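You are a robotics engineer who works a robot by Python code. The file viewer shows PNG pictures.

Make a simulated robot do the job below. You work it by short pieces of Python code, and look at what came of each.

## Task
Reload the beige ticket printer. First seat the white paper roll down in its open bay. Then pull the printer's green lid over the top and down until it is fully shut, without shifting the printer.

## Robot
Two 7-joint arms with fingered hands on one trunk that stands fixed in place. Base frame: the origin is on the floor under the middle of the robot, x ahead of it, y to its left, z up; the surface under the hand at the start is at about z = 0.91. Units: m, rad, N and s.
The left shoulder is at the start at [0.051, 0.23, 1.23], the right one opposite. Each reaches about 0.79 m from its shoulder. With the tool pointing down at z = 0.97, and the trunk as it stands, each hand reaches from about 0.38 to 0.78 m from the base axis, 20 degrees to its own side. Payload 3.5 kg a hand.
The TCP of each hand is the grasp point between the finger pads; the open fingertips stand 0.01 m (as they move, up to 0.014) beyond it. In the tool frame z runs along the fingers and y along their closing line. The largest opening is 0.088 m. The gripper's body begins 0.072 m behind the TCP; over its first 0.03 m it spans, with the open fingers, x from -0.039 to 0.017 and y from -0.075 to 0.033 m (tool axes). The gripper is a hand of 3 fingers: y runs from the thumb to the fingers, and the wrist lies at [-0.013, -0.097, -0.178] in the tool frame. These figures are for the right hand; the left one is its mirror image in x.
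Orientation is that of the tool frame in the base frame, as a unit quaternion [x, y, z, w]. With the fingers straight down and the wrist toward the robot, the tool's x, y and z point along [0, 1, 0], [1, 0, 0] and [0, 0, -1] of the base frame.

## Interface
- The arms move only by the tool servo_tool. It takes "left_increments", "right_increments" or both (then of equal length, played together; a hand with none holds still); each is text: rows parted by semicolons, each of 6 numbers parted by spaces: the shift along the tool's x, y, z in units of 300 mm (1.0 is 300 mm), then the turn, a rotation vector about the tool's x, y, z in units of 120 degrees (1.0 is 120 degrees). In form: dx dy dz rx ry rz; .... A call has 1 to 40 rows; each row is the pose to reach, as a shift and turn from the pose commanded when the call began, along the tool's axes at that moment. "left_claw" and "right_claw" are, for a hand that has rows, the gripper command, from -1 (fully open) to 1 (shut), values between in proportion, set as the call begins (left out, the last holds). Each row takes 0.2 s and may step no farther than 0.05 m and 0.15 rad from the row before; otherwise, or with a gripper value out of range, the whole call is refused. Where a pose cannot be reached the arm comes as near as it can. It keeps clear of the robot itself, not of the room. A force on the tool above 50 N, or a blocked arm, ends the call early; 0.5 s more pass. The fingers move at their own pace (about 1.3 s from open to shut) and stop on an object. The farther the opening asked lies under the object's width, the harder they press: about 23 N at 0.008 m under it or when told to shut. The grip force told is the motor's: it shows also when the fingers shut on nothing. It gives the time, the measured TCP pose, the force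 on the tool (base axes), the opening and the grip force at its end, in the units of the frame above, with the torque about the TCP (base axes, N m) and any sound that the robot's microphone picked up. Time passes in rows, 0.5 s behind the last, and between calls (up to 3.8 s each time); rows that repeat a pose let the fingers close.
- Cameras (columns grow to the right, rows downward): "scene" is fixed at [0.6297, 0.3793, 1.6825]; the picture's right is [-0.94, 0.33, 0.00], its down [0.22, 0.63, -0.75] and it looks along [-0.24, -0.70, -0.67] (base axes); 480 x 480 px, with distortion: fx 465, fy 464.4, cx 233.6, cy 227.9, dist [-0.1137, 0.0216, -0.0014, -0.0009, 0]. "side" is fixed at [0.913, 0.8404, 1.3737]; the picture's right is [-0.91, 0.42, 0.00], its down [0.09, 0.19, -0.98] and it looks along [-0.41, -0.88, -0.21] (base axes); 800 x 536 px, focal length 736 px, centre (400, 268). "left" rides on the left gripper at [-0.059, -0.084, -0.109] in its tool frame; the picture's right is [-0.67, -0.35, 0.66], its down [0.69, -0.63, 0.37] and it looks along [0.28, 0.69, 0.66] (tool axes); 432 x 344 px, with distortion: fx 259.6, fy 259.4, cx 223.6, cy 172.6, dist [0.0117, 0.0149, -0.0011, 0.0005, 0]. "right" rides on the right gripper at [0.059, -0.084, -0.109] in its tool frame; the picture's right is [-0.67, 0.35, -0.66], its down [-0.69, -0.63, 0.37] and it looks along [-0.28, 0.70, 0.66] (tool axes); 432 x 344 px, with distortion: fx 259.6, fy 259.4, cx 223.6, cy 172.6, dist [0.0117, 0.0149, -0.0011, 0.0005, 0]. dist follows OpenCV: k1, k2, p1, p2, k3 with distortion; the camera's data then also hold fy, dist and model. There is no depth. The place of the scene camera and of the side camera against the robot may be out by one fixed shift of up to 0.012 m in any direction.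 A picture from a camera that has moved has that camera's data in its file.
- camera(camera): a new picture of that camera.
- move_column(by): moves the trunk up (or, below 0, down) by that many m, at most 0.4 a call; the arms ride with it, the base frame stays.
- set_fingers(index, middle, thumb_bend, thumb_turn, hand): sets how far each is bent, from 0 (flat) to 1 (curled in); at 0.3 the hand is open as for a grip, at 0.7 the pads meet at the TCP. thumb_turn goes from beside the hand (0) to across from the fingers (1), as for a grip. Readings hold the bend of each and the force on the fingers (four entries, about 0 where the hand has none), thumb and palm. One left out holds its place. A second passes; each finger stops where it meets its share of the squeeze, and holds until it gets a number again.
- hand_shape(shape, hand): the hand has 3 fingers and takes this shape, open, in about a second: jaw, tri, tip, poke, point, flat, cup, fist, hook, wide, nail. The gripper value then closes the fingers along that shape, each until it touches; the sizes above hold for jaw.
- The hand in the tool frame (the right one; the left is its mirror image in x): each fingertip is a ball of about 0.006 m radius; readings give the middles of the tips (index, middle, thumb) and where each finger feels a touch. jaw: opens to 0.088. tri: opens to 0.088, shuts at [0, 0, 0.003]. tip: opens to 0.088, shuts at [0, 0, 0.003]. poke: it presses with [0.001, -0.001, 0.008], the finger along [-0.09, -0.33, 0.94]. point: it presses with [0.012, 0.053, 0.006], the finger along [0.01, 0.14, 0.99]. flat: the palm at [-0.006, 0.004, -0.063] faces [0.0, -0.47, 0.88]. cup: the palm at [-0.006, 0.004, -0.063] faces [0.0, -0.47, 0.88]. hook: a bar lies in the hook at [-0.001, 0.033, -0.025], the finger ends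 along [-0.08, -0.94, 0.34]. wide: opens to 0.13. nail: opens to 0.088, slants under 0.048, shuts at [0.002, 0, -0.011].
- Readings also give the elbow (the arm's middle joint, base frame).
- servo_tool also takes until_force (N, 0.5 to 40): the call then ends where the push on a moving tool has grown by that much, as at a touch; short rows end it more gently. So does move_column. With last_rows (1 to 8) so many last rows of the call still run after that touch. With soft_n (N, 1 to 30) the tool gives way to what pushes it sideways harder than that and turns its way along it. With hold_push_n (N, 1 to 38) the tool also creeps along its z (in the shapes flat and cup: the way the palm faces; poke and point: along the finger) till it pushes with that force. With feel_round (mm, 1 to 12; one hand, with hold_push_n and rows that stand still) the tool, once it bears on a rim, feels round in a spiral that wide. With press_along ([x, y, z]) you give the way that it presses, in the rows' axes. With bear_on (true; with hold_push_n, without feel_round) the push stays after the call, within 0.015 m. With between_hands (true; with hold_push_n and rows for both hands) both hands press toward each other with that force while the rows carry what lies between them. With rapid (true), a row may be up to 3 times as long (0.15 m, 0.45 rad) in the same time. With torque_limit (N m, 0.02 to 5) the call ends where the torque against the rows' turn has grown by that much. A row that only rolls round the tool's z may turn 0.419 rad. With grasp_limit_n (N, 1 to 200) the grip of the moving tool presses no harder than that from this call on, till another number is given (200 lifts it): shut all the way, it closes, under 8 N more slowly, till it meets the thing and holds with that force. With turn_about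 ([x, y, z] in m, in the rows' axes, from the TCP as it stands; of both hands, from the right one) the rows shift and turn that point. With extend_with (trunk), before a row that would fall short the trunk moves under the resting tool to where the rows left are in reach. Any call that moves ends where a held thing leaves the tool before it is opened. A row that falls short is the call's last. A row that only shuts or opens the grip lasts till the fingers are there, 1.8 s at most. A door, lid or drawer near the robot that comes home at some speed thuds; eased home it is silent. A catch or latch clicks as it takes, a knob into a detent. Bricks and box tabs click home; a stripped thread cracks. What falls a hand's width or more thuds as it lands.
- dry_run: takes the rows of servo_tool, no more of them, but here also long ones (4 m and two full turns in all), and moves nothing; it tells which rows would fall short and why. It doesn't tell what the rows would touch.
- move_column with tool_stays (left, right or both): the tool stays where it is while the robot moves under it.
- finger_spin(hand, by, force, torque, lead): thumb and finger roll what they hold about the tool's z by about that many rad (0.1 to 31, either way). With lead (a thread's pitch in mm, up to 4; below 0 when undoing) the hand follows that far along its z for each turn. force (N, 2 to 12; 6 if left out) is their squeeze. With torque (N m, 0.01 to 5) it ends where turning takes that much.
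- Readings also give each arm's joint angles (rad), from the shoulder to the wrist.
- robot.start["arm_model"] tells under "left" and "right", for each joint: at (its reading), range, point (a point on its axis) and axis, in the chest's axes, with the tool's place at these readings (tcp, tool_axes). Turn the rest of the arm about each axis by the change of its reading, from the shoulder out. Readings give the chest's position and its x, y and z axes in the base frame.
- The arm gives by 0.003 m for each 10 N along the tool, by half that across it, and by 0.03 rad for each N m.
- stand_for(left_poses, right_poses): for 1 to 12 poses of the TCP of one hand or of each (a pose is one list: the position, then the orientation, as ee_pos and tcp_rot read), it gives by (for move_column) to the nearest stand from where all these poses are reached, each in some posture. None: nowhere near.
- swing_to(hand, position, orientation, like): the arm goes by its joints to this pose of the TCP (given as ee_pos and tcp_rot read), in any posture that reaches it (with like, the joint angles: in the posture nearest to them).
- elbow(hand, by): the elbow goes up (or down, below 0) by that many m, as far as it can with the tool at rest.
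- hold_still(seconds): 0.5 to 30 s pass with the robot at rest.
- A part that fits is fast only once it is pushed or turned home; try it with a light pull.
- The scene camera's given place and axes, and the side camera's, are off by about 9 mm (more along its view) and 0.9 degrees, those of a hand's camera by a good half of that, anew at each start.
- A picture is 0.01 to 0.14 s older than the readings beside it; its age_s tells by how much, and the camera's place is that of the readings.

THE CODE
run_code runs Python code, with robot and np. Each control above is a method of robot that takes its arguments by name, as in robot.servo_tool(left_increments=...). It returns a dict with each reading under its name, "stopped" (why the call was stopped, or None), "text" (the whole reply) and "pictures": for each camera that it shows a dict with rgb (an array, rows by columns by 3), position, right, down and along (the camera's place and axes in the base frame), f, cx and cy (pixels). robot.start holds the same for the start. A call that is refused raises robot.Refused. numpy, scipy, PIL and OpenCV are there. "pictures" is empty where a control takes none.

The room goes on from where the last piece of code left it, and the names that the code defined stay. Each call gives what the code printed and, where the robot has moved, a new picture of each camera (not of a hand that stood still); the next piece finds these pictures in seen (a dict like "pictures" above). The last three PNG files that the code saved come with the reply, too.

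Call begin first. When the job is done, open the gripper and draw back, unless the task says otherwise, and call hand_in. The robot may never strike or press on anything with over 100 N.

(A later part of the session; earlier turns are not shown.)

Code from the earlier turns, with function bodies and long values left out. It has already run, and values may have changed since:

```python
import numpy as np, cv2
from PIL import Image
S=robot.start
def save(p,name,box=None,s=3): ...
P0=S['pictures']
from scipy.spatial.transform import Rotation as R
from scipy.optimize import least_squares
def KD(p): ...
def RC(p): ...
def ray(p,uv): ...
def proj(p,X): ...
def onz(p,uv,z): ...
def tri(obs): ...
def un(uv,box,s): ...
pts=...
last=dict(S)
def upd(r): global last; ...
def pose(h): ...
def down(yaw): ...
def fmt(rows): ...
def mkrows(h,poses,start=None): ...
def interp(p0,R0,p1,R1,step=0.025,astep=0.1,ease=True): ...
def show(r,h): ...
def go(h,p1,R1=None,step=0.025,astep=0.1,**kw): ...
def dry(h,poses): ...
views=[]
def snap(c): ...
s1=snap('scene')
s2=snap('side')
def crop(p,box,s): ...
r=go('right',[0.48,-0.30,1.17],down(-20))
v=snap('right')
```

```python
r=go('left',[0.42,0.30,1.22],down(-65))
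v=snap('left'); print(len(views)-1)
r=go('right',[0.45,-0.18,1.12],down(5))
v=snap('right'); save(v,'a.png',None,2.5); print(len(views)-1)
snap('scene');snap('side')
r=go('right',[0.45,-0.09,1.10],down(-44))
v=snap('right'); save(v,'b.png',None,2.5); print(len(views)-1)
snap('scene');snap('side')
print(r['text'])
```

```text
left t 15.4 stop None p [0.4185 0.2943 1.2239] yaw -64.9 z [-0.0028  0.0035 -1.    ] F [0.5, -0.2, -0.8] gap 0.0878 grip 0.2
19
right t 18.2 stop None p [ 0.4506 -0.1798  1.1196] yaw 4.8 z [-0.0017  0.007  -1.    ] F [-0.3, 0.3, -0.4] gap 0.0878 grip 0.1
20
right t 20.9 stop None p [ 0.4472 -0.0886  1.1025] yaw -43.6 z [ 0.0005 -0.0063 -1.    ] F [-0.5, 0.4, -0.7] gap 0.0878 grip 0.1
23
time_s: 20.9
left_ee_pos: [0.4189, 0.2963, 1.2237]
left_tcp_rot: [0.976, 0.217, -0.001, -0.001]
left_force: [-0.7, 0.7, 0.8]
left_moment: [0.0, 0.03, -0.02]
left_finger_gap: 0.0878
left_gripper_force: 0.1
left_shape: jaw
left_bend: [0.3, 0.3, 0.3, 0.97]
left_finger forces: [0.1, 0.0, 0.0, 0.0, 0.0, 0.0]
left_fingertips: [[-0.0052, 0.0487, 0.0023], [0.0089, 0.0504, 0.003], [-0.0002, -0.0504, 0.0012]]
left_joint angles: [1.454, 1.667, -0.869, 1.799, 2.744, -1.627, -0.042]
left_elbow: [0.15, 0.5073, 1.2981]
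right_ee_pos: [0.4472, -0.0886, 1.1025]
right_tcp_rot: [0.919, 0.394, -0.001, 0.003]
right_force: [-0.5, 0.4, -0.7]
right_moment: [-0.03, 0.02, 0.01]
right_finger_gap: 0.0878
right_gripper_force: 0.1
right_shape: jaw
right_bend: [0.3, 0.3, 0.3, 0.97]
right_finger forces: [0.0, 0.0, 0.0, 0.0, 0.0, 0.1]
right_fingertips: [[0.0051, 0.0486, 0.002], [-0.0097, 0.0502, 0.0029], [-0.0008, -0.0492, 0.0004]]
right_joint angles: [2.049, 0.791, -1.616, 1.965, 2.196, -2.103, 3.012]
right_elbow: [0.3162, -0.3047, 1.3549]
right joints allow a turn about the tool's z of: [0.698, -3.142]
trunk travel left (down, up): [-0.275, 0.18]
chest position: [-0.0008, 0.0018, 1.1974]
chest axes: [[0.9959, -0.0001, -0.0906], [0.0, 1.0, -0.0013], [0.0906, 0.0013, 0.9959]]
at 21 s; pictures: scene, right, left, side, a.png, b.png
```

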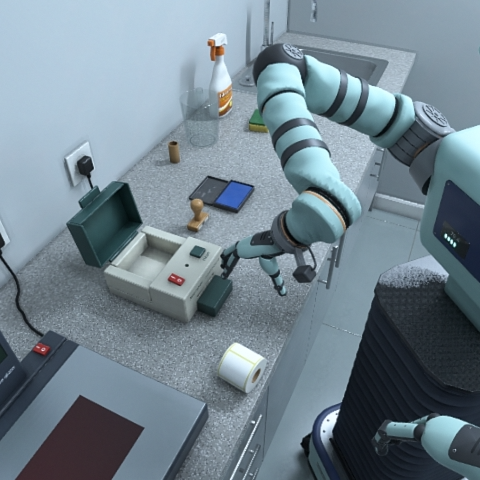

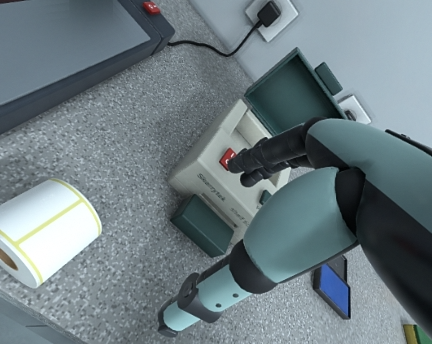

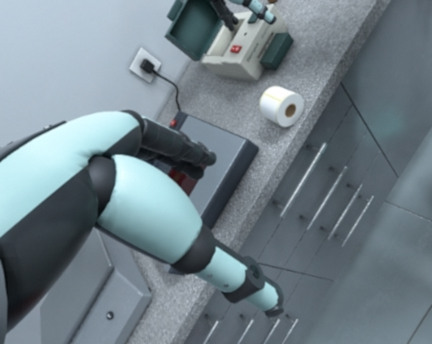

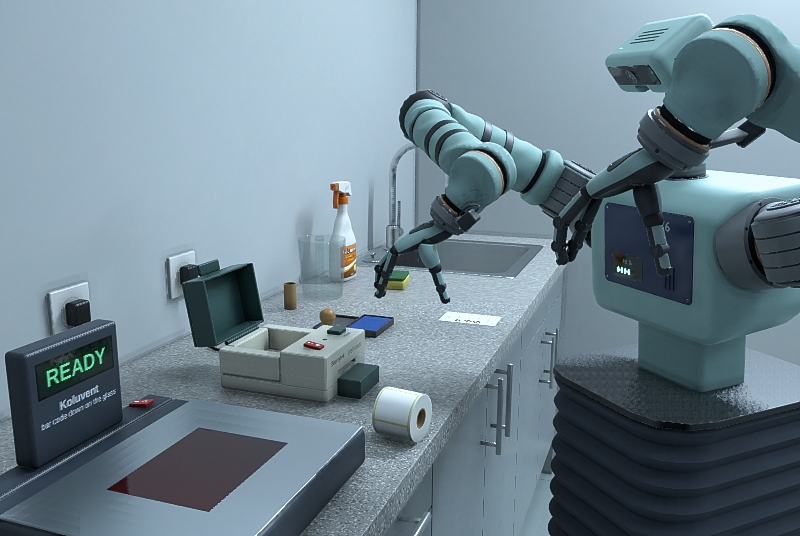

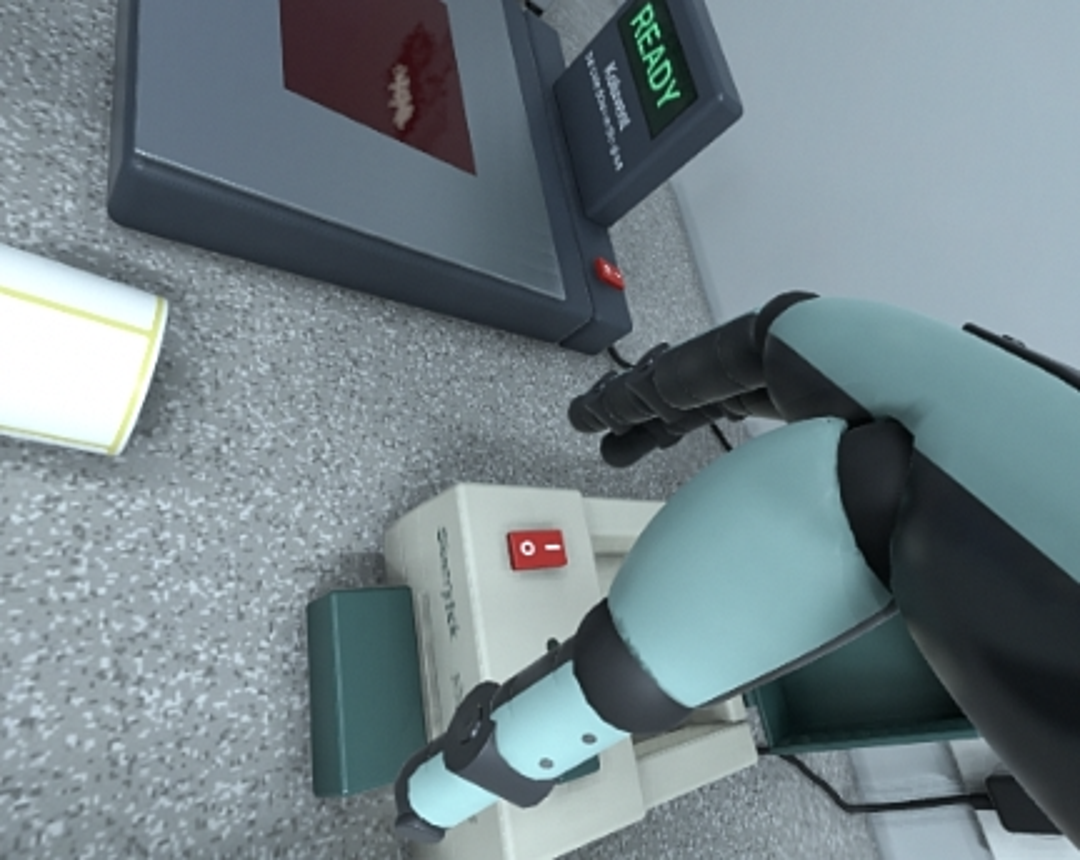

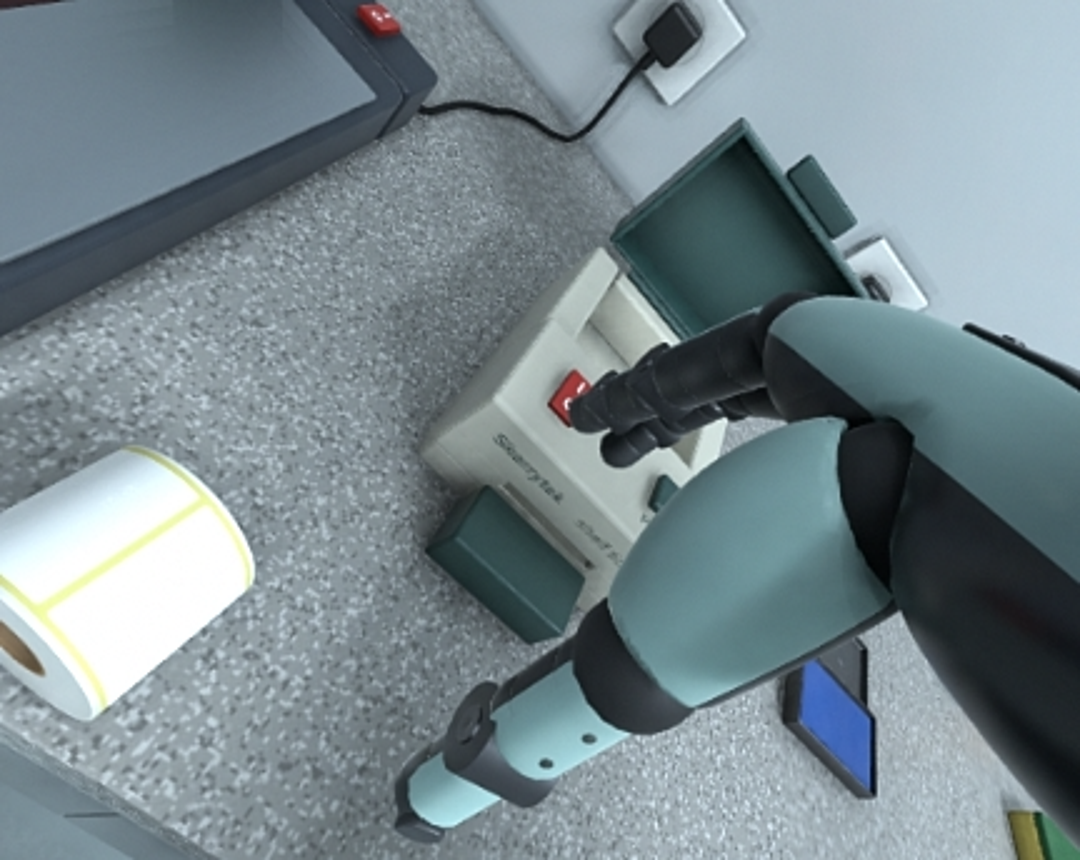

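```python
OB={}
def add(i,d,box=(0,0),s=1):
    for k,uv in d.items(): OB.setdefault(k,[]).append((i,un(uv,box,s)))
for k,(a,b,c) in pts.items():
    add(0,{k:a},(40,150),4); 
    if k!='bay-front': add(3,{k:b},(160,230),4)
    if c: add(1,{k:c},(0,60),4)
add(1,{'O':(233,226)},(0,60),4); add(0,{'O':(557,522)},(40,150),4)
add(10,{'LED':(134,411),'A':(186,282),'C':(298,381),'D':(58,596),'E':(428,509),'F':(275,741),'lid+rimbot':(442,517),'lid+rimtop':(574,484),'lid+outtop':(610,535),'lid-rimbot':(297,744),'g1':(334,107),'g2':(447,230),'g3':(521,166),'g4':(433,62),'rollfar':(66,129),'O':(190,344),'bay-rear':(277,683),'bay+rear':(394,524),'bay-front':(110,567)},s=2.5)
add(13,{'LED':(169,451),'A':(109,268),'C':(294,334),'D':(237,655),'E':(468,409),'F':(461,678),'lid+rimbot':(484,411),'lid+rimtop':(630,343),'lid-rimbot':(479,668),'g2':(315,66),'O':(172,347),'bay+rear':(447,438),'bay-rear':(441,628),'bay-front':(249,610)},s=2.5)
add(16,{'LED':(212,550),'A':(5,409),'B':(203,792),'C':(222,364),'D':(376,668),'E':(402,335),'F':(521,566),'lid+rimbot':(417,329),'lid+rimtop':(553,224),'lid+outtop':(582,229),'lid-rimbot':(533,551),'O':(139,456),'tab+':(650,283),'bay+rear':(400,373),'bay-rear':(486,538),'bay-front':(359,625)},s=2.5)
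add(20,{'A':(459,484),'C':(580,491),'F':(757,762),'D':(644,818),'g1':(285,88),'g2':(475,175),'O':(528,547),'lid-rimbot':(773,752),'T2':(153,333)},s=2.5)
add(23,{'A':(494,399),'E':(603,248),'lid+rimbot':(611,240),'lid+rimtop':(743,119),'tab+':(810,155),'tab-':(857,222),'T2':(207,499),'T1':(40,609)},s=2.5)
add(4,{'LED':(773,60),'A':(688,163),'C':(656,103),'E':(623,46),'O':(712,105),'g1':(480,362),'g2':(466,267),'rollface':(706,410),'T1':(689,392),'T2':(674,323)},s=2)
add(7,{'LED':(512,127),'A':(497,200),'B':(581,67),'C':(455,184),'D':(531,64),'E':(416,168),'F':(477,69),'lid+rimtop':(337,110),'lid+rimbot':(410,166),'lid-rimbot':(474,66),'rollface':(600,334),'g1':(413,417)},s=2)
add(2,{'A':(410,568),'C':(415,401),'E':(436,201),'O':(506,481),'T1':(214,979),'T2':(241,852)},(280,0),4)
add(0,{'g2':(81,395),'g1':(143,428)}); add(3,{'g2':(198,428),'g1':(287,443),'g4':(209,512),'g3':(108,489)})
add(0,{'T1':(856,857),'T2':(759,799)},(40,150),4)
del OB['rollfar']
cams=['scene','side','left','right']
def corr(v,x,extra=None):
    c=x[cams.index(v['cam'])*6:][:6]; M=RC(v)
    q=dict(v); q['position']=np.array(v['position'])+M@c[:3]
    M2=M@R.from_rotvec(c[3:]).as_matrix()
    q['right'],q['down'],q['along']=M2.T
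    return q
names=list(OB)
X0=np.array([tri([(views[i],uv) for i,uv in OB[k]])[0] for k in names])
tipobs=[(16,'right',[(587,413),(618,450),(420,822)],2.5),(7,'left',[(419,317),(394,346),(549,619)],2)]
def res(x):
    out=[];cv={}
    for j,k in enumerate(names):
        for i,uv in OB[k]:
            if i not in cv: cv[i]=corr(views[i],x)
            out+=list((proj(cv[i],x[24+3*j:27+3*j])[0]-uv)/0.7)
    for i,h,uvs,s in tipobs:
        p,Rr=views[i][h+'_pose']; T=p+Rr.apply(views[i][h+'_tips'])
        out+=list(((proj(cv[i],T)-np.array([un(u,(0,0),s) for u in uvs]))/2.5).ravel())
    out+=list(x[:24]/np.array([.009]*3+[.012]*3+[.009]*3+[.012]*3+[.004]*3+[.007]*3+[.004]*3+[.007]*3))
    return np.array(out)
sol=least_squares(res,np.r_[np.zeros(24),X0.ravel()],loss='soft_l1',x_scale=0.01)
CX=sol.x[:24]; print(CX.reshape(4,6)); print(np.sqrt(np.mean(sol.fun**2)))
PT={k:sol.x[24+3*j:27+3*j] for j,k in enumerate(names)}
for k in names: print(k,PT[k],[ (i,round(float(np.linalg.norm(proj(corr(views[i],CX),PT[k])[0]-uv)),1)) for i,uv in OB[k]])
print(sol.fun[-36:-24]*2.5)
```

```text
[[-0.0121  0.0047 -0.0002 -0.0044 -0.0018  0.009 ]
 [ 0.0058  0.0027 -0.0057  0.001   0.0024 -0.0103]
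 [-0.0019  0.0032 -0.0036 -0.005   0.0087 -0.0006]
 [ 0.0018 -0.0009  0.0022  0.006   0.0034  0.0114]]
1.290135160170602
A [ 0.5497 -0.1842  0.9902] [(0, 1.3), (3, 0.8), (1, 0.5), (10, 0.5), (13, 0.8), (16, 0.6), (20, 1.0), (23, 0.5), (4, 0.4), (7, 2.1), (2, 0.4)]
B [ 0.4396 -0.2957  0.9914] [(0, 0.4), (3, 0.1), (1, 0.6), (16, 0.5), (7, 1.2)]
C [ 0.6055 -0.2396  0.9917] [(0, 0.7), (3, 0.4), (1, 0.6), (10, 0.5), (13, 0.6), (16, 0.9), (20, 0.4), (4, 0.8), (7, 1.1), (2, 1.3)]
D [ 0.495  -0.351   0.9906] [(0, 0.5), (3, 0.3), (1, 0.3), (10, 1.7), (13, 2.7), (16, 0.6), (20, 0.4), (7, 0.2)]
E [ 0.6854 -0.3193  0.981 ] [(0, 0.4), (3, 0.9), (1, 0.5), (10, 0.5), (13, 0.9), (16, 1.2), (23, 0.8), (4, 0.1), (7, 1.3), (2, 1.4)]
F [ 0.576  -0.4303  0.9802] [(0, 0.4), (3, 1.5), (1, 11.2), (10, 1.8), (13, 0.8), (16, 1.4), (20, 0.7), (7, 1.8)]
LED [ 0.5222 -0.2668  0.9938] [(0, 0.3), (3, 0.7), (1, 0.2), (10, 0.2), (13, 0.8), (16, 0.1), (4, 0.6), (7, 0.3)]
lid+rimtop [ 0.7048 -0.3405  1.0942] [(0, 0.3), (3, 2.4), (1, 1.8), (10, 0.2), (13, 2.1), (16, 1.1), (23, 2.5), (7, 2.1)]
lid+outtop [ 0.7323 -0.3682  1.086 ] [(0, 0.2), (3, 0.1), (1, 0.5), (10, 0.3), (16, 0.3)]
lid-rimtop [ 0.5975 -0.4459  1.0954] [(0, 0.2), (3, 1.0), (1, 2.1)]
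lid+rimbot [ 0.6907 -0.3261  0.9864] [(0, 0.9), (3, 0.5), (1, 0.3), (10, 0.2), (13, 1.1), (16, 0.6), (23, 0.8), (7, 0.2)]
lid-rimbot [ 0.5829 -0.4335  0.9874] [(0, 0.5), (3, 0.1), (1, 0.5), (10, 2.2), (13, 1.5), (16, 0.5), (20, 0.4), (7, 0.5)]
bay-rear [ 0.5821 -0.4042  0.9797] [(0, 0.3), (3, 0.7), (1, 0.7), (10, 0.8), (13, 0.3), (16, 0.4)]
bay+rear [ 0.6589 -0.3261  0.9799] [(0, 3.8), (3, 0.3), (1, 0.5), (10, 0.7), (13, 0.5), (16, 0.5)]
bay-front [ 0.5135 -0.3396  0.9824] [(0, 1.8), (1, 0.3), (10, 0.4), (13, 1.0), (16, 0.9)]
Abot [ 0.5497 -0.1845  0.9182] [(0, 0.7), (3, 0.5)]
Ebot [ 0.6869 -0.319   0.9161] [(0, 0.9), (3, 0.5)]
tab+ [ 0.7008 -0.4039  1.1053] [(0, 0.5), (3, 0.5), (1, 0.9), (16, 0.4), (23, 0.8)]
tab- [ 0.6592 -0.4436  1.1058] [(0, 0.2), (3, 0.4), (1, 0.2), (23, 0.7)]
rollface [ 0.47   -0.0124  0.9458] [(0, 0.5), (3, 0.1), (4, 0.5), (7, 0.3)]
O [ 0.5474 -0.2279  0.9987] [(1, 0.1), (0, 0.3), (10, 0.6), (13, 0.7), (16, 0.7), (20, 0.5), (4, 0.5), (2, 0.6)]
g1 [0.6753 0.0272 0.9647] [(10, 0.1), (20, 0.4), (4, 0.4), (7, 0.2), (0, 0.9), (3, 0.2)]
g2 [ 0.7661 -0.0631  0.9637] [(10, 0.4), (13, 0.5), (20, 0.5), (4, 0.8), (0, 0.9), (3, 0.8)]
g3 [0.8839 0.0556 0.9641] [(10, 0.1), (3, 0.0)]
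g4 [0.7934 0.1462 0.9638] [(10, 0.2), (3, 0.1)]
T2 [ 0.5035 -0.0577  0.9809] [(20, 0.1), (23, 0.2), (4, 0.7), (2, 1.1), (0, 0.6)]
T1 [ 0.4728 -0.0154  0.9791] [(23, 0.3), (4, 0.3), (2, 0.8), (0, 0.4)]
[ -1.0932   0.4016   0.2638  -0.9373   5.5368 -14.2476   1.5014   2.8965   1.2584   0.7579  -1.8984  -8.6671]
at 21 s; pictures: none, as the robot has not moved
```

```python
OB['F']=[o for o in OB['F'] if o[0]!=1]; OB['bay+rear']=[o for o in OB['bay+rear'] if o[0]!=0]
def res(x):
    out=[];cv={}
    for j,k in enumerate(names):
        for i,uv in OB[k]:
            if i not in cv: cv[i]=corr(views[i],x)
            out+=list((proj(cv[i],x[24+3*j:27+3*j])[0]-uv)/0.7)
    for i,h,uvs,s in tipobs:
        p,Rr=views[i][h+'_pose']; T=p+Rr.apply(views[i][h+'_tips'])
        out+=list(((proj(cv[i],T[:2])-np.array([un(u,(0,0),s) for u in uvs[:2]]))/2.5).ravel())
    out+=list(x[:24]/np.array([.009]*3+[.012]*3+[.009]*3+[.012]*3+[.004]*3+[.007]*3+[.004]*3+[.007]*3))
    return np.array(out)
sol=least_squares(res,sol.x,loss='soft_l1',x_scale=0.01)
CX=sol.x[:24]; print(CX.reshape(4,6)); print(np.sqrt(np.mean(sol.fun**2)))
PT={k:sol.x[24+3*j:27+3*j] for j,k in enumerate(names)}
lat=(PT['A']-PT['B'])+(PT['C']-PT['D'])+(PT['E']-PT['F']); print('lat yaw',np.degrees(np.arctan2(lat[1],lat[0])))
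lon=(PT['E']-PT['A'])+(PT['F']-PT['D']); print('lon yaw',np.degrees(np.arctan2(lon[1],lon[0])))
PY=(np.degrees(np.arctan2(lat[1],lat[0]))-90+np.degrees(np.arctan2(lon[1],lon[0])))/2
U=np.array([np.cos(np.radians(PY)),np.sin(np.radians(PY)),0]); V=np.array([-U[1],U[0],0]); Z=np.array([0,0,1.])
O=(PT['C']+PT['D'])/2; O[2]=0
def W(u,v,z): return O+U*u+V*v+Z*z
def L(X): X=np.array(X)-O; return np.array([X@U,X@V,X[...,2]]).T
print(PY,O)
for k in names: print(k,L(PT[k]),PT[k])
def cv_(i): return corr(views[i],CX)
def overlay(v,lines,box,s,col=(255,0,0)):
    im=np.ascontiguousarray(crop(v,box,s))
    for ln in lines:
        uv=(proj(v,np.array(ln))-np.array(box[:2])+.5)*s-.5
        if len(uv)==1: cv2.circle(im,tuple(int(round(a)) for a in uv[0]),3,col,1)
        else: cv2.polylines(im,[np.round(uv*16).astype(np.int32)],False,col,1,cv2.LINE_AA,4)
    return im
def cyl(c,yaw,r,w,rc=0.0125):
    a=np.array([np.cos(np.radians(yaw)),np.sin(np.radians(yaw)),0]); b=np.cross(Z,a); t=np.linspace(0,2*np.pi,60)[:,None]
    return [np.array(c)+a*s*w/2+rr*(np.cos(t)*b+np.sin(t)*Z) for s in (-1,1) for rr in (r,rc)]
d=PT['T2']-PT['T1']; ry=np.degrees(np.arctan2(d[1],d[0])); print(ry,np.linalg.norm(d))
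a=d/np.linalg.norm(d); a[2]=0
rc=PT['rollface']+a*0.029
ls=cyl(rc,ry,0.033,0.058); print(rc)
ims=[overlay(cv_(0),ls,(202,328,282,408),6),overlay(cv_(3),ls,(360,375,440,455),6),overlay(cv_(23),ls,(0,170,120,290),4),
overlay(cv_(4),ls,(312,146,392,226),6),overlay(cv_(20),ls,(0,80,120,200),4),overlay(cv_(10),ls,(0,0,80,80),6)]
Image.fromarray(np.vstack([np.hstack(ims[:3]),np.hstack(ims[3:])])).save('a.png')
```

```text
[[-0.0122  0.0052 -0.0011 -0.0043 -0.0012  0.0089]
 [ 0.0065  0.0029 -0.0072  0.0008  0.0023 -0.0094]
 [-0.001   0.0045 -0.0041 -0.0037  0.0074 -0.001 ]
 [ 0.0011  0.      0.0019  0.0076  0.0044  0.0115]]
0.8525470608096495
lat yaw 45.35964374346021
lon yaw -44.73202755286826
-44.686191904704025 [ 0.55   -0.2953  0.    ]
A [-0.0786  0.0786  0.9896] [ 0.5493 -0.1841  0.9896]
B [-0.0785 -0.0781  0.9908] [ 0.4392 -0.2956  0.9908]
C [0.0002 0.0785 0.9912] [ 0.6053 -0.2395  0.9912]
D [-0.0002 -0.0785  0.9901] [ 0.4946 -0.351   0.9901]
E [0.1131 0.0781 0.9807] [ 0.6853 -0.3193  0.9807]
F [ 0.1138 -0.0783  0.9795] [ 0.5758 -0.4309  0.9795]
LED [-0.0401  0.0005  0.9932] [ 0.5218 -0.2667  0.9932]
lid+rimtop [0.1419 0.0766 1.0938] [ 0.7047 -0.3406  1.0938]
lid+outtop [0.1809 0.0763 1.0857] [ 0.7323 -0.3683  1.0857]
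lid-rimtop [ 0.1394 -0.0738  1.0951] [ 0.5972 -0.4458  1.0951]
lid+rimbot [0.1217 0.077  0.9861] [ 0.6906 -0.3261  0.9861]
lid-rimbot [ 0.1206 -0.0754  0.987 ] [ 0.5826 -0.4337  0.987 ]
bay-rear [ 0.0994 -0.055   0.9792] [ 0.5819 -0.4043  0.9792]
bay+rear [0.0993 0.0545 0.9797] [ 0.6589 -0.3263  0.9797]
bay-front [ 0.0052 -0.0573  0.9816] [ 0.5133 -0.3397  0.9816]
Abot [-0.0785  0.0786  0.9176] [ 0.5494 -0.1842  0.9176]
Ebot [0.1139 0.0796 0.9157] [ 0.6869 -0.3187  0.9157]
tab+ [0.1834 0.0288 1.1052] [ 0.7007 -0.4038  1.1052]
tab- [ 0.1818 -0.0286  1.1057] [ 0.6591 -0.4435  1.1057]
rollface [-0.2564  0.1449  0.9451] [ 0.4696 -0.0119  0.9451]
O [-0.0495  0.0459  0.9981] [ 0.547  -0.2278  0.9981]
g1 [-0.138   0.3177  0.9642] [0.6753 0.0277 0.9642]
g2 [-0.0098  0.3174  0.9634] [ 0.7662 -0.0627  0.9634]
g3 [-0.0097  0.4851  0.964 ] [0.8842 0.0564 0.964 ]
g4 [-0.138   0.4859  0.9636] [0.7936 0.1472 0.9636]
T2 [-0.2004  0.1362  0.9799] [ 0.5033 -0.0575  0.9799]
T1 [-0.2521  0.1447  0.978 ] [ 0.4724 -0.0151  0.978 ]
-53.93132623285237 0.052444400869247836
[ 0.4867 -0.0354  0.9451]
at 21 s; pictures: a.png
```

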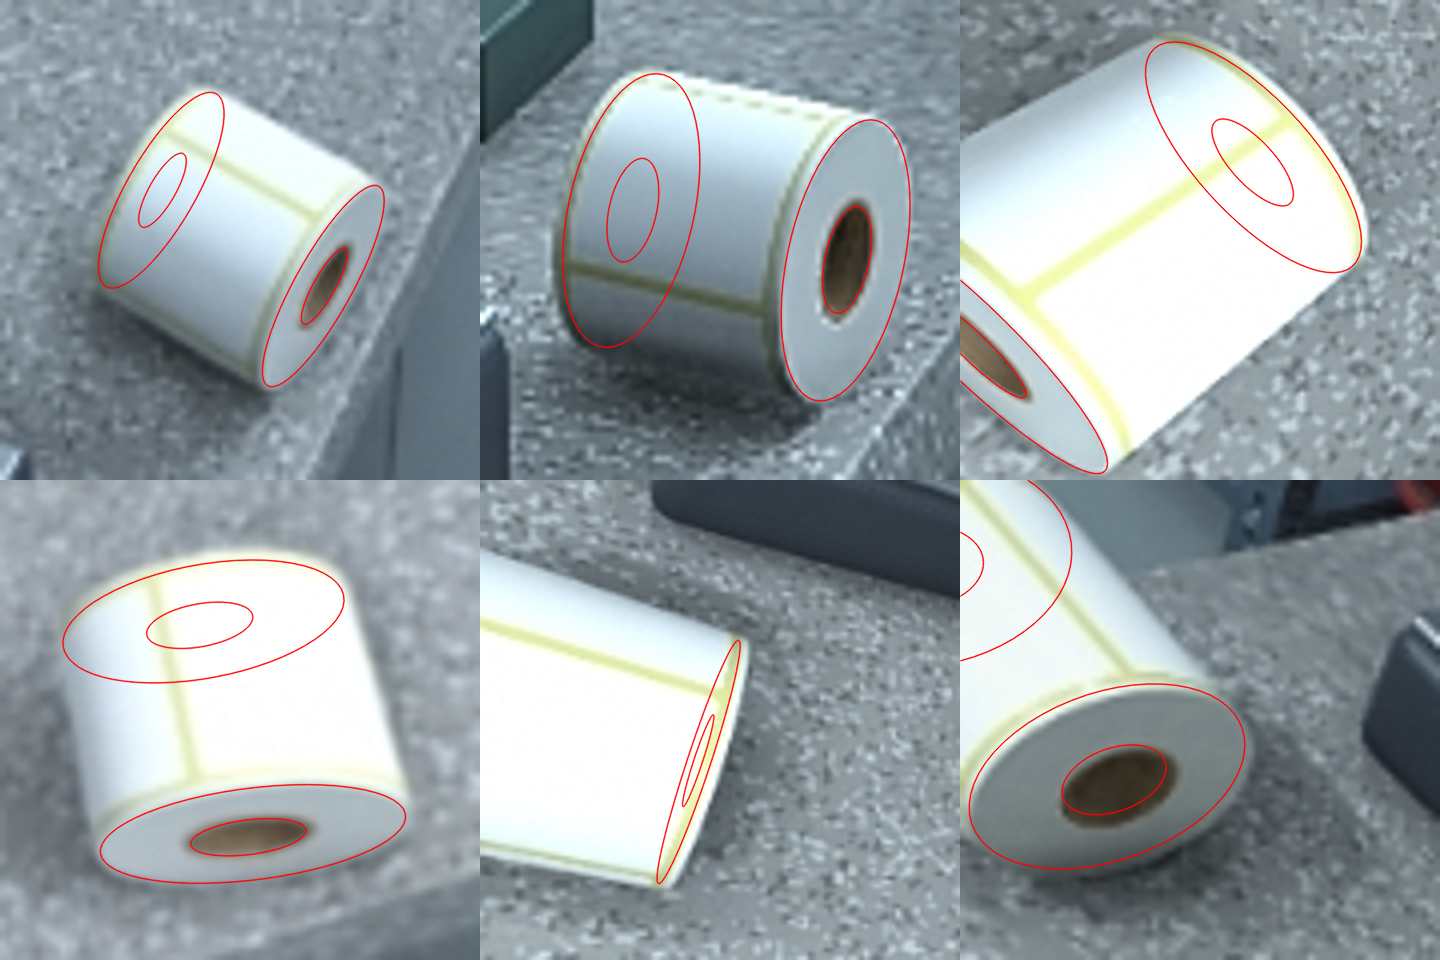

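```python
X,e=tri([(cv_(16),un((374,398),(0,0),2.5)),(cv_(13),un((415,458),(0,0),2.5)),(cv_(1),un((563,320),(0,60),4))]); print('floor',L(X),e)
X,e=tri([(cv_(0),un((431,383),(40,150),4)),(cv_(3),un((438,474),(160,230),4))]); print('floor',L(X),e)
rc=PT['rollface']+a*0.0305; print(rc)
def goc(h,p1,R1,**kw):
    r=go(h,p1,R1,**kw)
    if r['stopped']: return r
    r=upd(robot.hold_still(seconds=0.5)); show(r,h); return r
r=goc('right',[rc[0],rc[1],1.02],down(-54),step=0.015)
v=corr(snap('right'),CX); s1=corr(snap('scene'),CX); s2=corr(snap('side'),CX)
def tips(h):
    p,Rr=pose(h); return p+Rr.apply(np.array(last[h+'_fingertips']))
ls=cyl(rc,ry,0.0345,0.061,0.0135)+[[t] for t in tips('right')]
Image.fromarray(np.hstack([overlay(s1,ls,(180,280,300,400),4),overlay(s2,ls,(330,310,490,470),3),overlay(v,ls,(20,104,260,344),2)])).save('a.png')
print(r['text'])
```

```text
floor [0.0933 0.051  0.9543] [0.0005052080835635187, 0.0018569375401759985, 0.0013811761417838087]
floor [ 0.0988 -0.0556  0.9422] [0.0005466953236283057, 0.0005466953236281905]
[ 0.4876 -0.0366  0.9451]
right t 23.3 stop None p [ 0.4884 -0.037   1.0192] yaw -54.5 z [-0.0031  0.0032 -1.    ] F [0.4, -0.9, 0.1] gap 0.0878 grip 0.2
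right t 23.8 stop None p [ 0.4886 -0.0358  1.0178] yaw -54.5 z [-0.0031  0.0032 -1.    ] F [0.9, 1.3, -1.1] gap 0.0878 grip 0.1
time_s: 23.8
left_ee_pos: [0.42, 0.2973, 1.2229]
left_tcp_rot: [0.976, 0.217, -0.002, -0.001]
left_force: [-0.7, 0.6, 0.2]
left_mean force: [0.06, -0.08, 0.22]
left_moment: [-0.01, 0.02, 0.0]
left_finger_gap: 0.0878
left_gripper_force: 0.0
left_shape: jaw
left_bend: [0.3, 0.3, 0.3, 0.97]
left_finger forces: [0.0, 0.1, 0.1, 0.0, 0.0, 0.1]
left_fingertips: [[-0.0052, 0.0487, 0.0023], [0.0089, 0.0504, 0.003], [-0.0002, -0.0504, 0.0012]]
left_joint angles: [1.442, 1.665, -0.873, 1.803, 2.735, -1.614, -0.051]
left_elbow: [0.148, 0.5098, 1.2983]
right_ee_pos: [0.4886, -0.0358, 1.0178]
right_tcp_rot: [0.952, 0.305, -0.001, -0.002]
right_force: [0.9, 1.3, -1.1]
right_mean force: [0.61, 0.18, 0.14]
right_moment: [-0.02, -0.02, 0.01]
right_finger_gap: 0.0878
right_gripper_force: 0.1
right_shape: jaw
right_bend: [0.3, 0.3, 0.3, 0.97]
right_finger forces: [0.0, 0.0, 0.0, 0.1, 0.1, 0.1]
right_fingertips: [[0.0051, 0.0486, 0.002], [-0.0097, 0.0502, 0.0029], [-0.0008, -0.0492, 0.0004]]
right_joint angles: [2.03, 0.449, -1.854, 1.597, 2.136, -1.85, 3.023]
right_elbow: [0.3403, -0.2102, 1.3244]
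trunk travel left (down, up): [-0.275, 0.18]
chest position: [-0.0015, 0.0012, 1.2004]
chest axes: [[0.9961, -0.0001, -0.0877], [0.0, 1.0, -0.0016], [0.0877, 0.0016, 0.9961]]
at 24 s; pictures: scene, right, side, a.png
```

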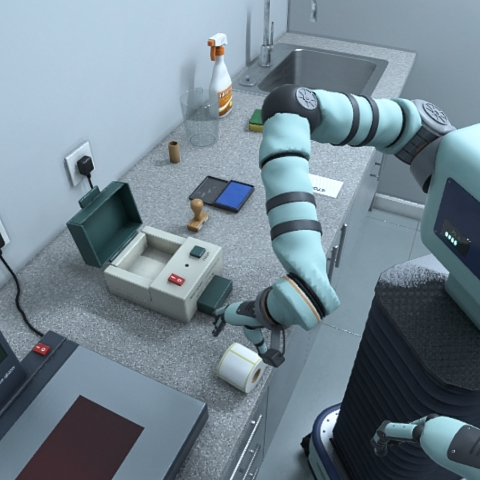

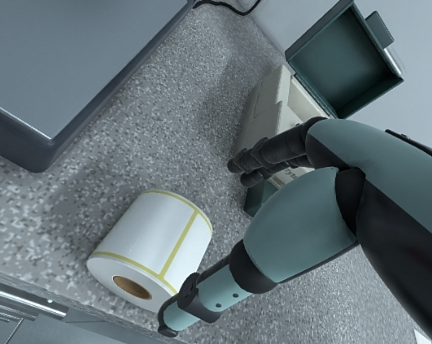

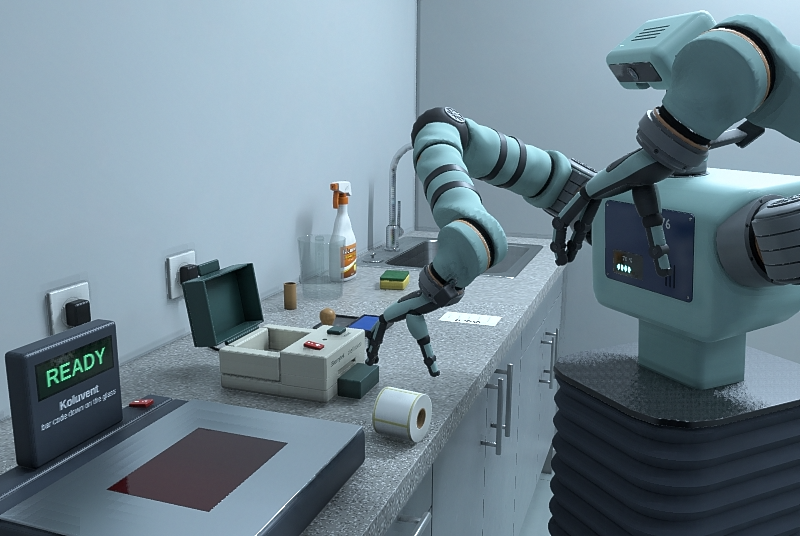

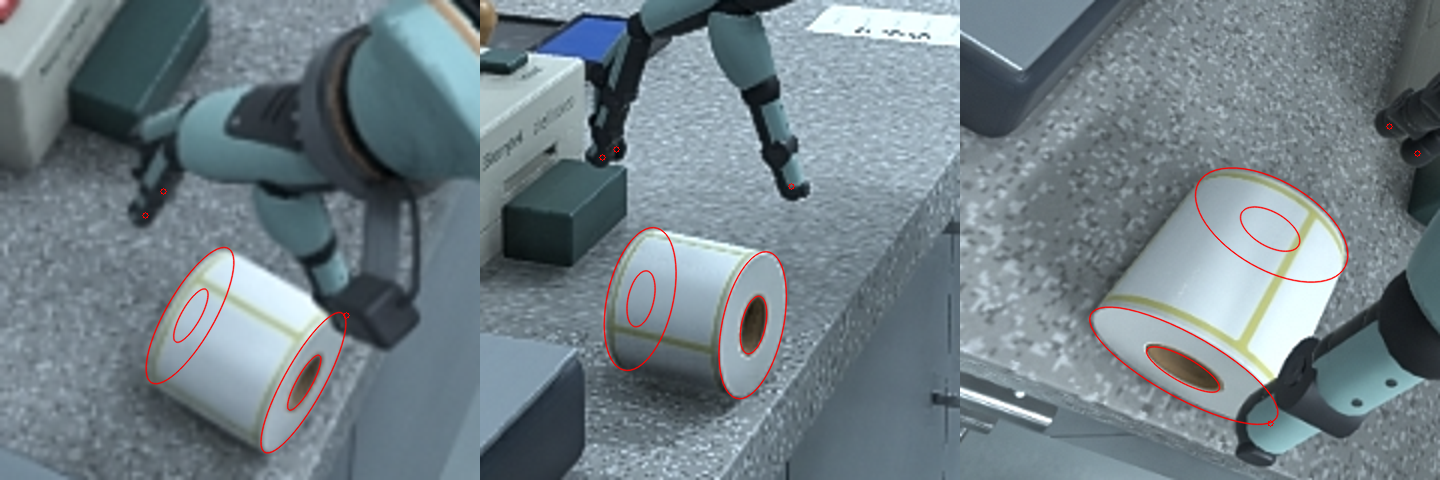

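```python
r=goc('right',[rc[0],rc[1],0.971],down(-54),step=0.008,until_force=4)
def still(h,n=3,**kw):
    r=upd(robot.servo_tool(**{h+'_increments':fmt([[0]*6]*n)},**kw)); show(r,h); return r
def look3(ls=[],b1=(180,280,300,400),b2=(330,330,490,490),b3=(20,104,260,344),name='a.png'):
    v=corr(snap('right'),CX); s1=corr(snap('scene'),CX); s2=corr(snap('side'),CX)
    ims=[overlay(q,ls,b,520/(b[3]-b[1])) for q,b in ((s1,b1),(s2,b2),(v,b3))]
    hh=min(i.shape[0] for i in ims)
    Image.fromarray(np.hstack([i[:hh] for i in ims])).save(name); return v,s1,s2
if not r['stopped']:
    r=still('right',3,right_claw=-0.65)
    print(last['right_fingertips'],tips('right')-rc)
_=look3(cyl(rc,ry,0.0345,0.061,0.0135)+[[t] for t in tips('right')])
```

```text
right t 26.3 stop None p [ 0.4888 -0.0371  0.9725] yaw -54.0 z [ 0.0025 -0.0013 -1.    ] F [-1.0, 0.7, -0.5] gap 0.0878 grip 0.1
right t 26.8 stop None p [ 0.4887 -0.0371  0.9725] yaw -54.0 z [ 0.0025 -0.0013 -1.    ] F [1.0, -0.2, -0.3] gap 0.0878 grip 0.1
right t 28.3 stop None p [ 0.4887 -0.0371  0.9725] yaw -54.0 z [ 0.0019  0.0006 -1.    ] F [0.2, -0.7, 0.7] gap 0.0721 grip 0.2
[[0.0057, 0.0427, 0.0043], [-0.0085, 0.0432, 0.0032], [0.0003, -0.0422, 0.0024]] [[ 0.0308 -0.0317  0.0231]
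 [ 0.0197 -0.0405  0.0242]
 [-0.0234  0.0338  0.025 ]]
at 28 s; pictures: scene, right, side, a.png
```

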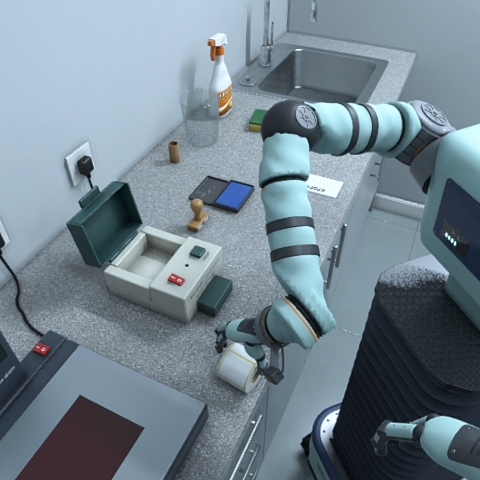

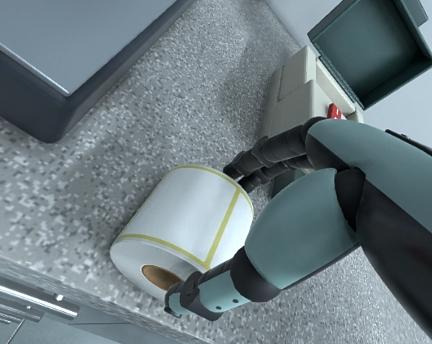

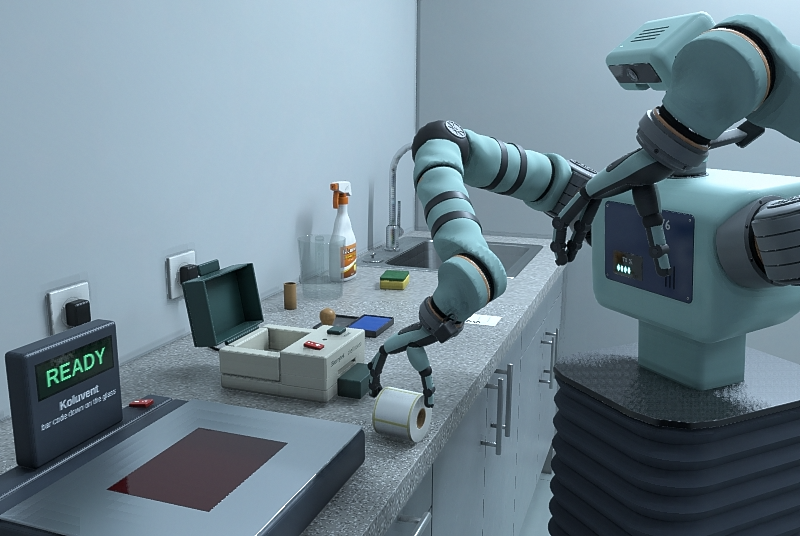

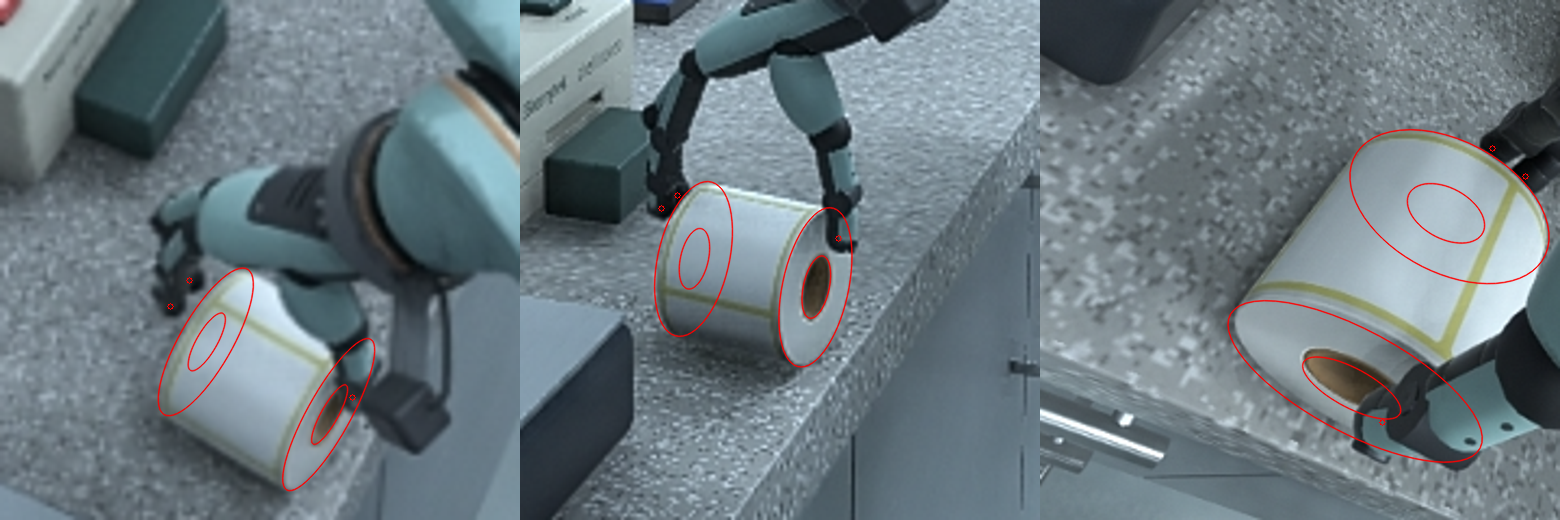

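```python
r=goc('right',[rc[0]-0.0003,rc[1]+0.0004,0.969],down(-54),step=0.004)
r=still('right',6,right_claw=1,grasp_limit_n=14)
print(last['right_fingertips'],last['right_finger forces'],tips('right')-rc)
r=upd(robot.hold_still(seconds=1)); print(r['right_mean force'],r['right_moment'])
pg,Rg=pose('right')
_=look3(cyl(rc,ry,0.0345,0.061,0.0135)+[[t] for t in tips('right')])
```

```text
right t 29.2 stop None p [ 0.4868 -0.0378  0.9696] yaw -54.0 z [ 0.0025 -0.0013 -1.    ] F [0.3, 0.8, 0.7] gap 0.0712 grip 0.1
right t 29.7 stop None p [ 0.4868 -0.0376  0.9696] yaw -54.0 z [ 0.0025 -0.0013 -1.    ] F [-0.4, 0.4, 0.4] gap 0.0712 grip 0.0
right t 31.9 stop None p [ 0.487  -0.0377  0.9696] yaw -54.0 z [ 0.0019  0.0006 -1.    ] F [-0.6, -0.9, 0.8] gap 0.0543 grip 14.3
[[0.0049, 0.0342, 0.0028], [-0.0086, 0.0361, 0.0025], [-0.0004, -0.0333, 0.0028]] [8.5, 5.2, 0.0, 0.0, 13.6, 0.0] [[ 0.0235 -0.0259  0.0217]
 [ 0.0137 -0.0354  0.022 ]
 [-0.0205  0.0256  0.0217]]
[-0.12, -0.09, 0.08] [0.07, 0.04, 0.0]
at 33 s; pictures: scene, right, side, a.png
```

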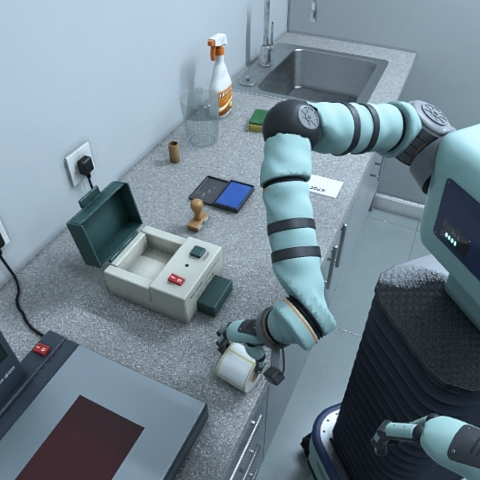

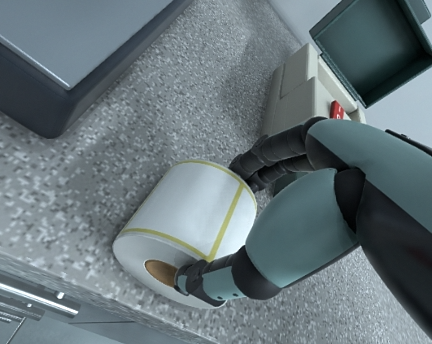

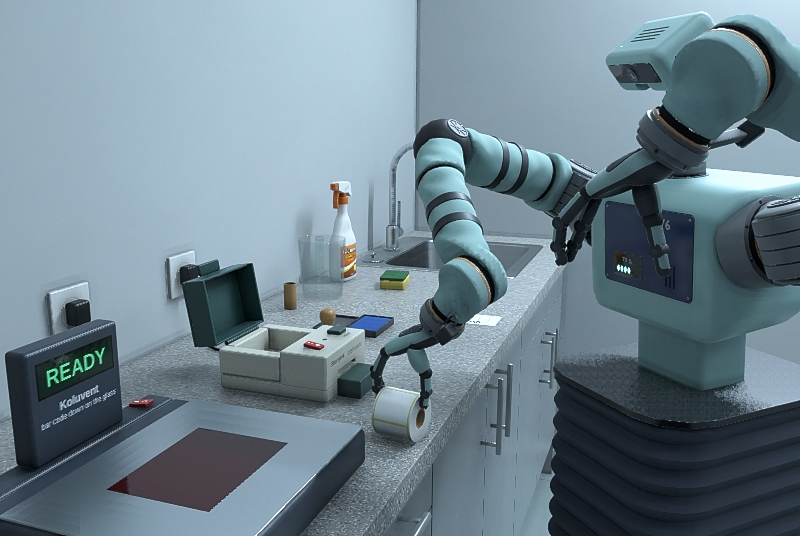

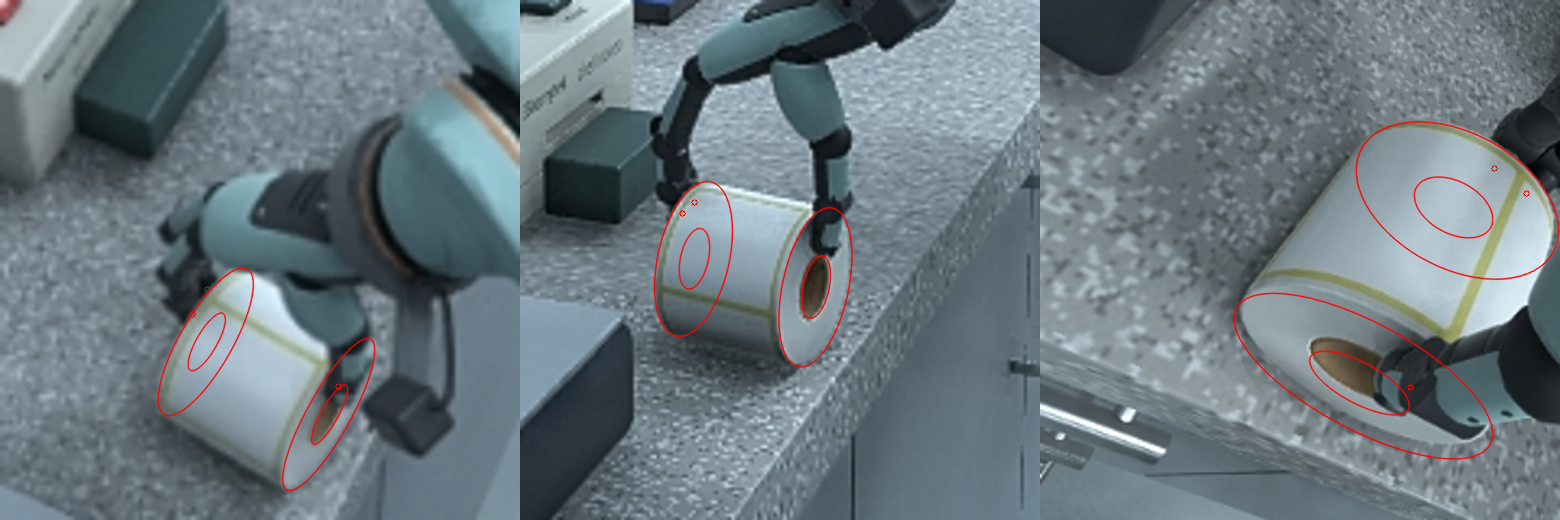

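```python
roll_t=Rg.inv().apply(rc-pg); print(roll_t)
def rollmodel():
    p,Rr=pose('right'); y=Rr.apply([0,1,0])
    c=p+Rr.apply(roll_t); return c,cyl(c,np.degrees(np.arctan2(y[1],y[0])),0.0345,0.060,0.0135)
r=goc('right',[pg[0],pg[1],pg[2]+0.025],down(-54),step=0.006)
r=upd(robot.hold_still(seconds=1)); print(r['right_mean force'],last['right_finger forces'])
_=look3(rollmodel()[1])
```

```text
[ 0.0012 -0.0005  0.0245]
right t 34.6 stop None p [ 0.4868 -0.0372  0.9911] yaw -54.0 z [ 0.0019  0.0006 -1.    ] F [0.2, -0.9, -1.4] gap 0.0549 grip 13.3
right t 35.1 stop None p [ 0.4865 -0.0371  0.9913] yaw -54.0 z [ 0.0019  0.0006 -1.    ] F [0.6, 0.5, -1.4] gap 0.0554 grip 14.2
[0.05, -0.15, -1.71] [8.5, 5.7, 0.0, 0.0, 14.0, 0.0]
at 36 s; pictures: scene, right, side, a.png
```

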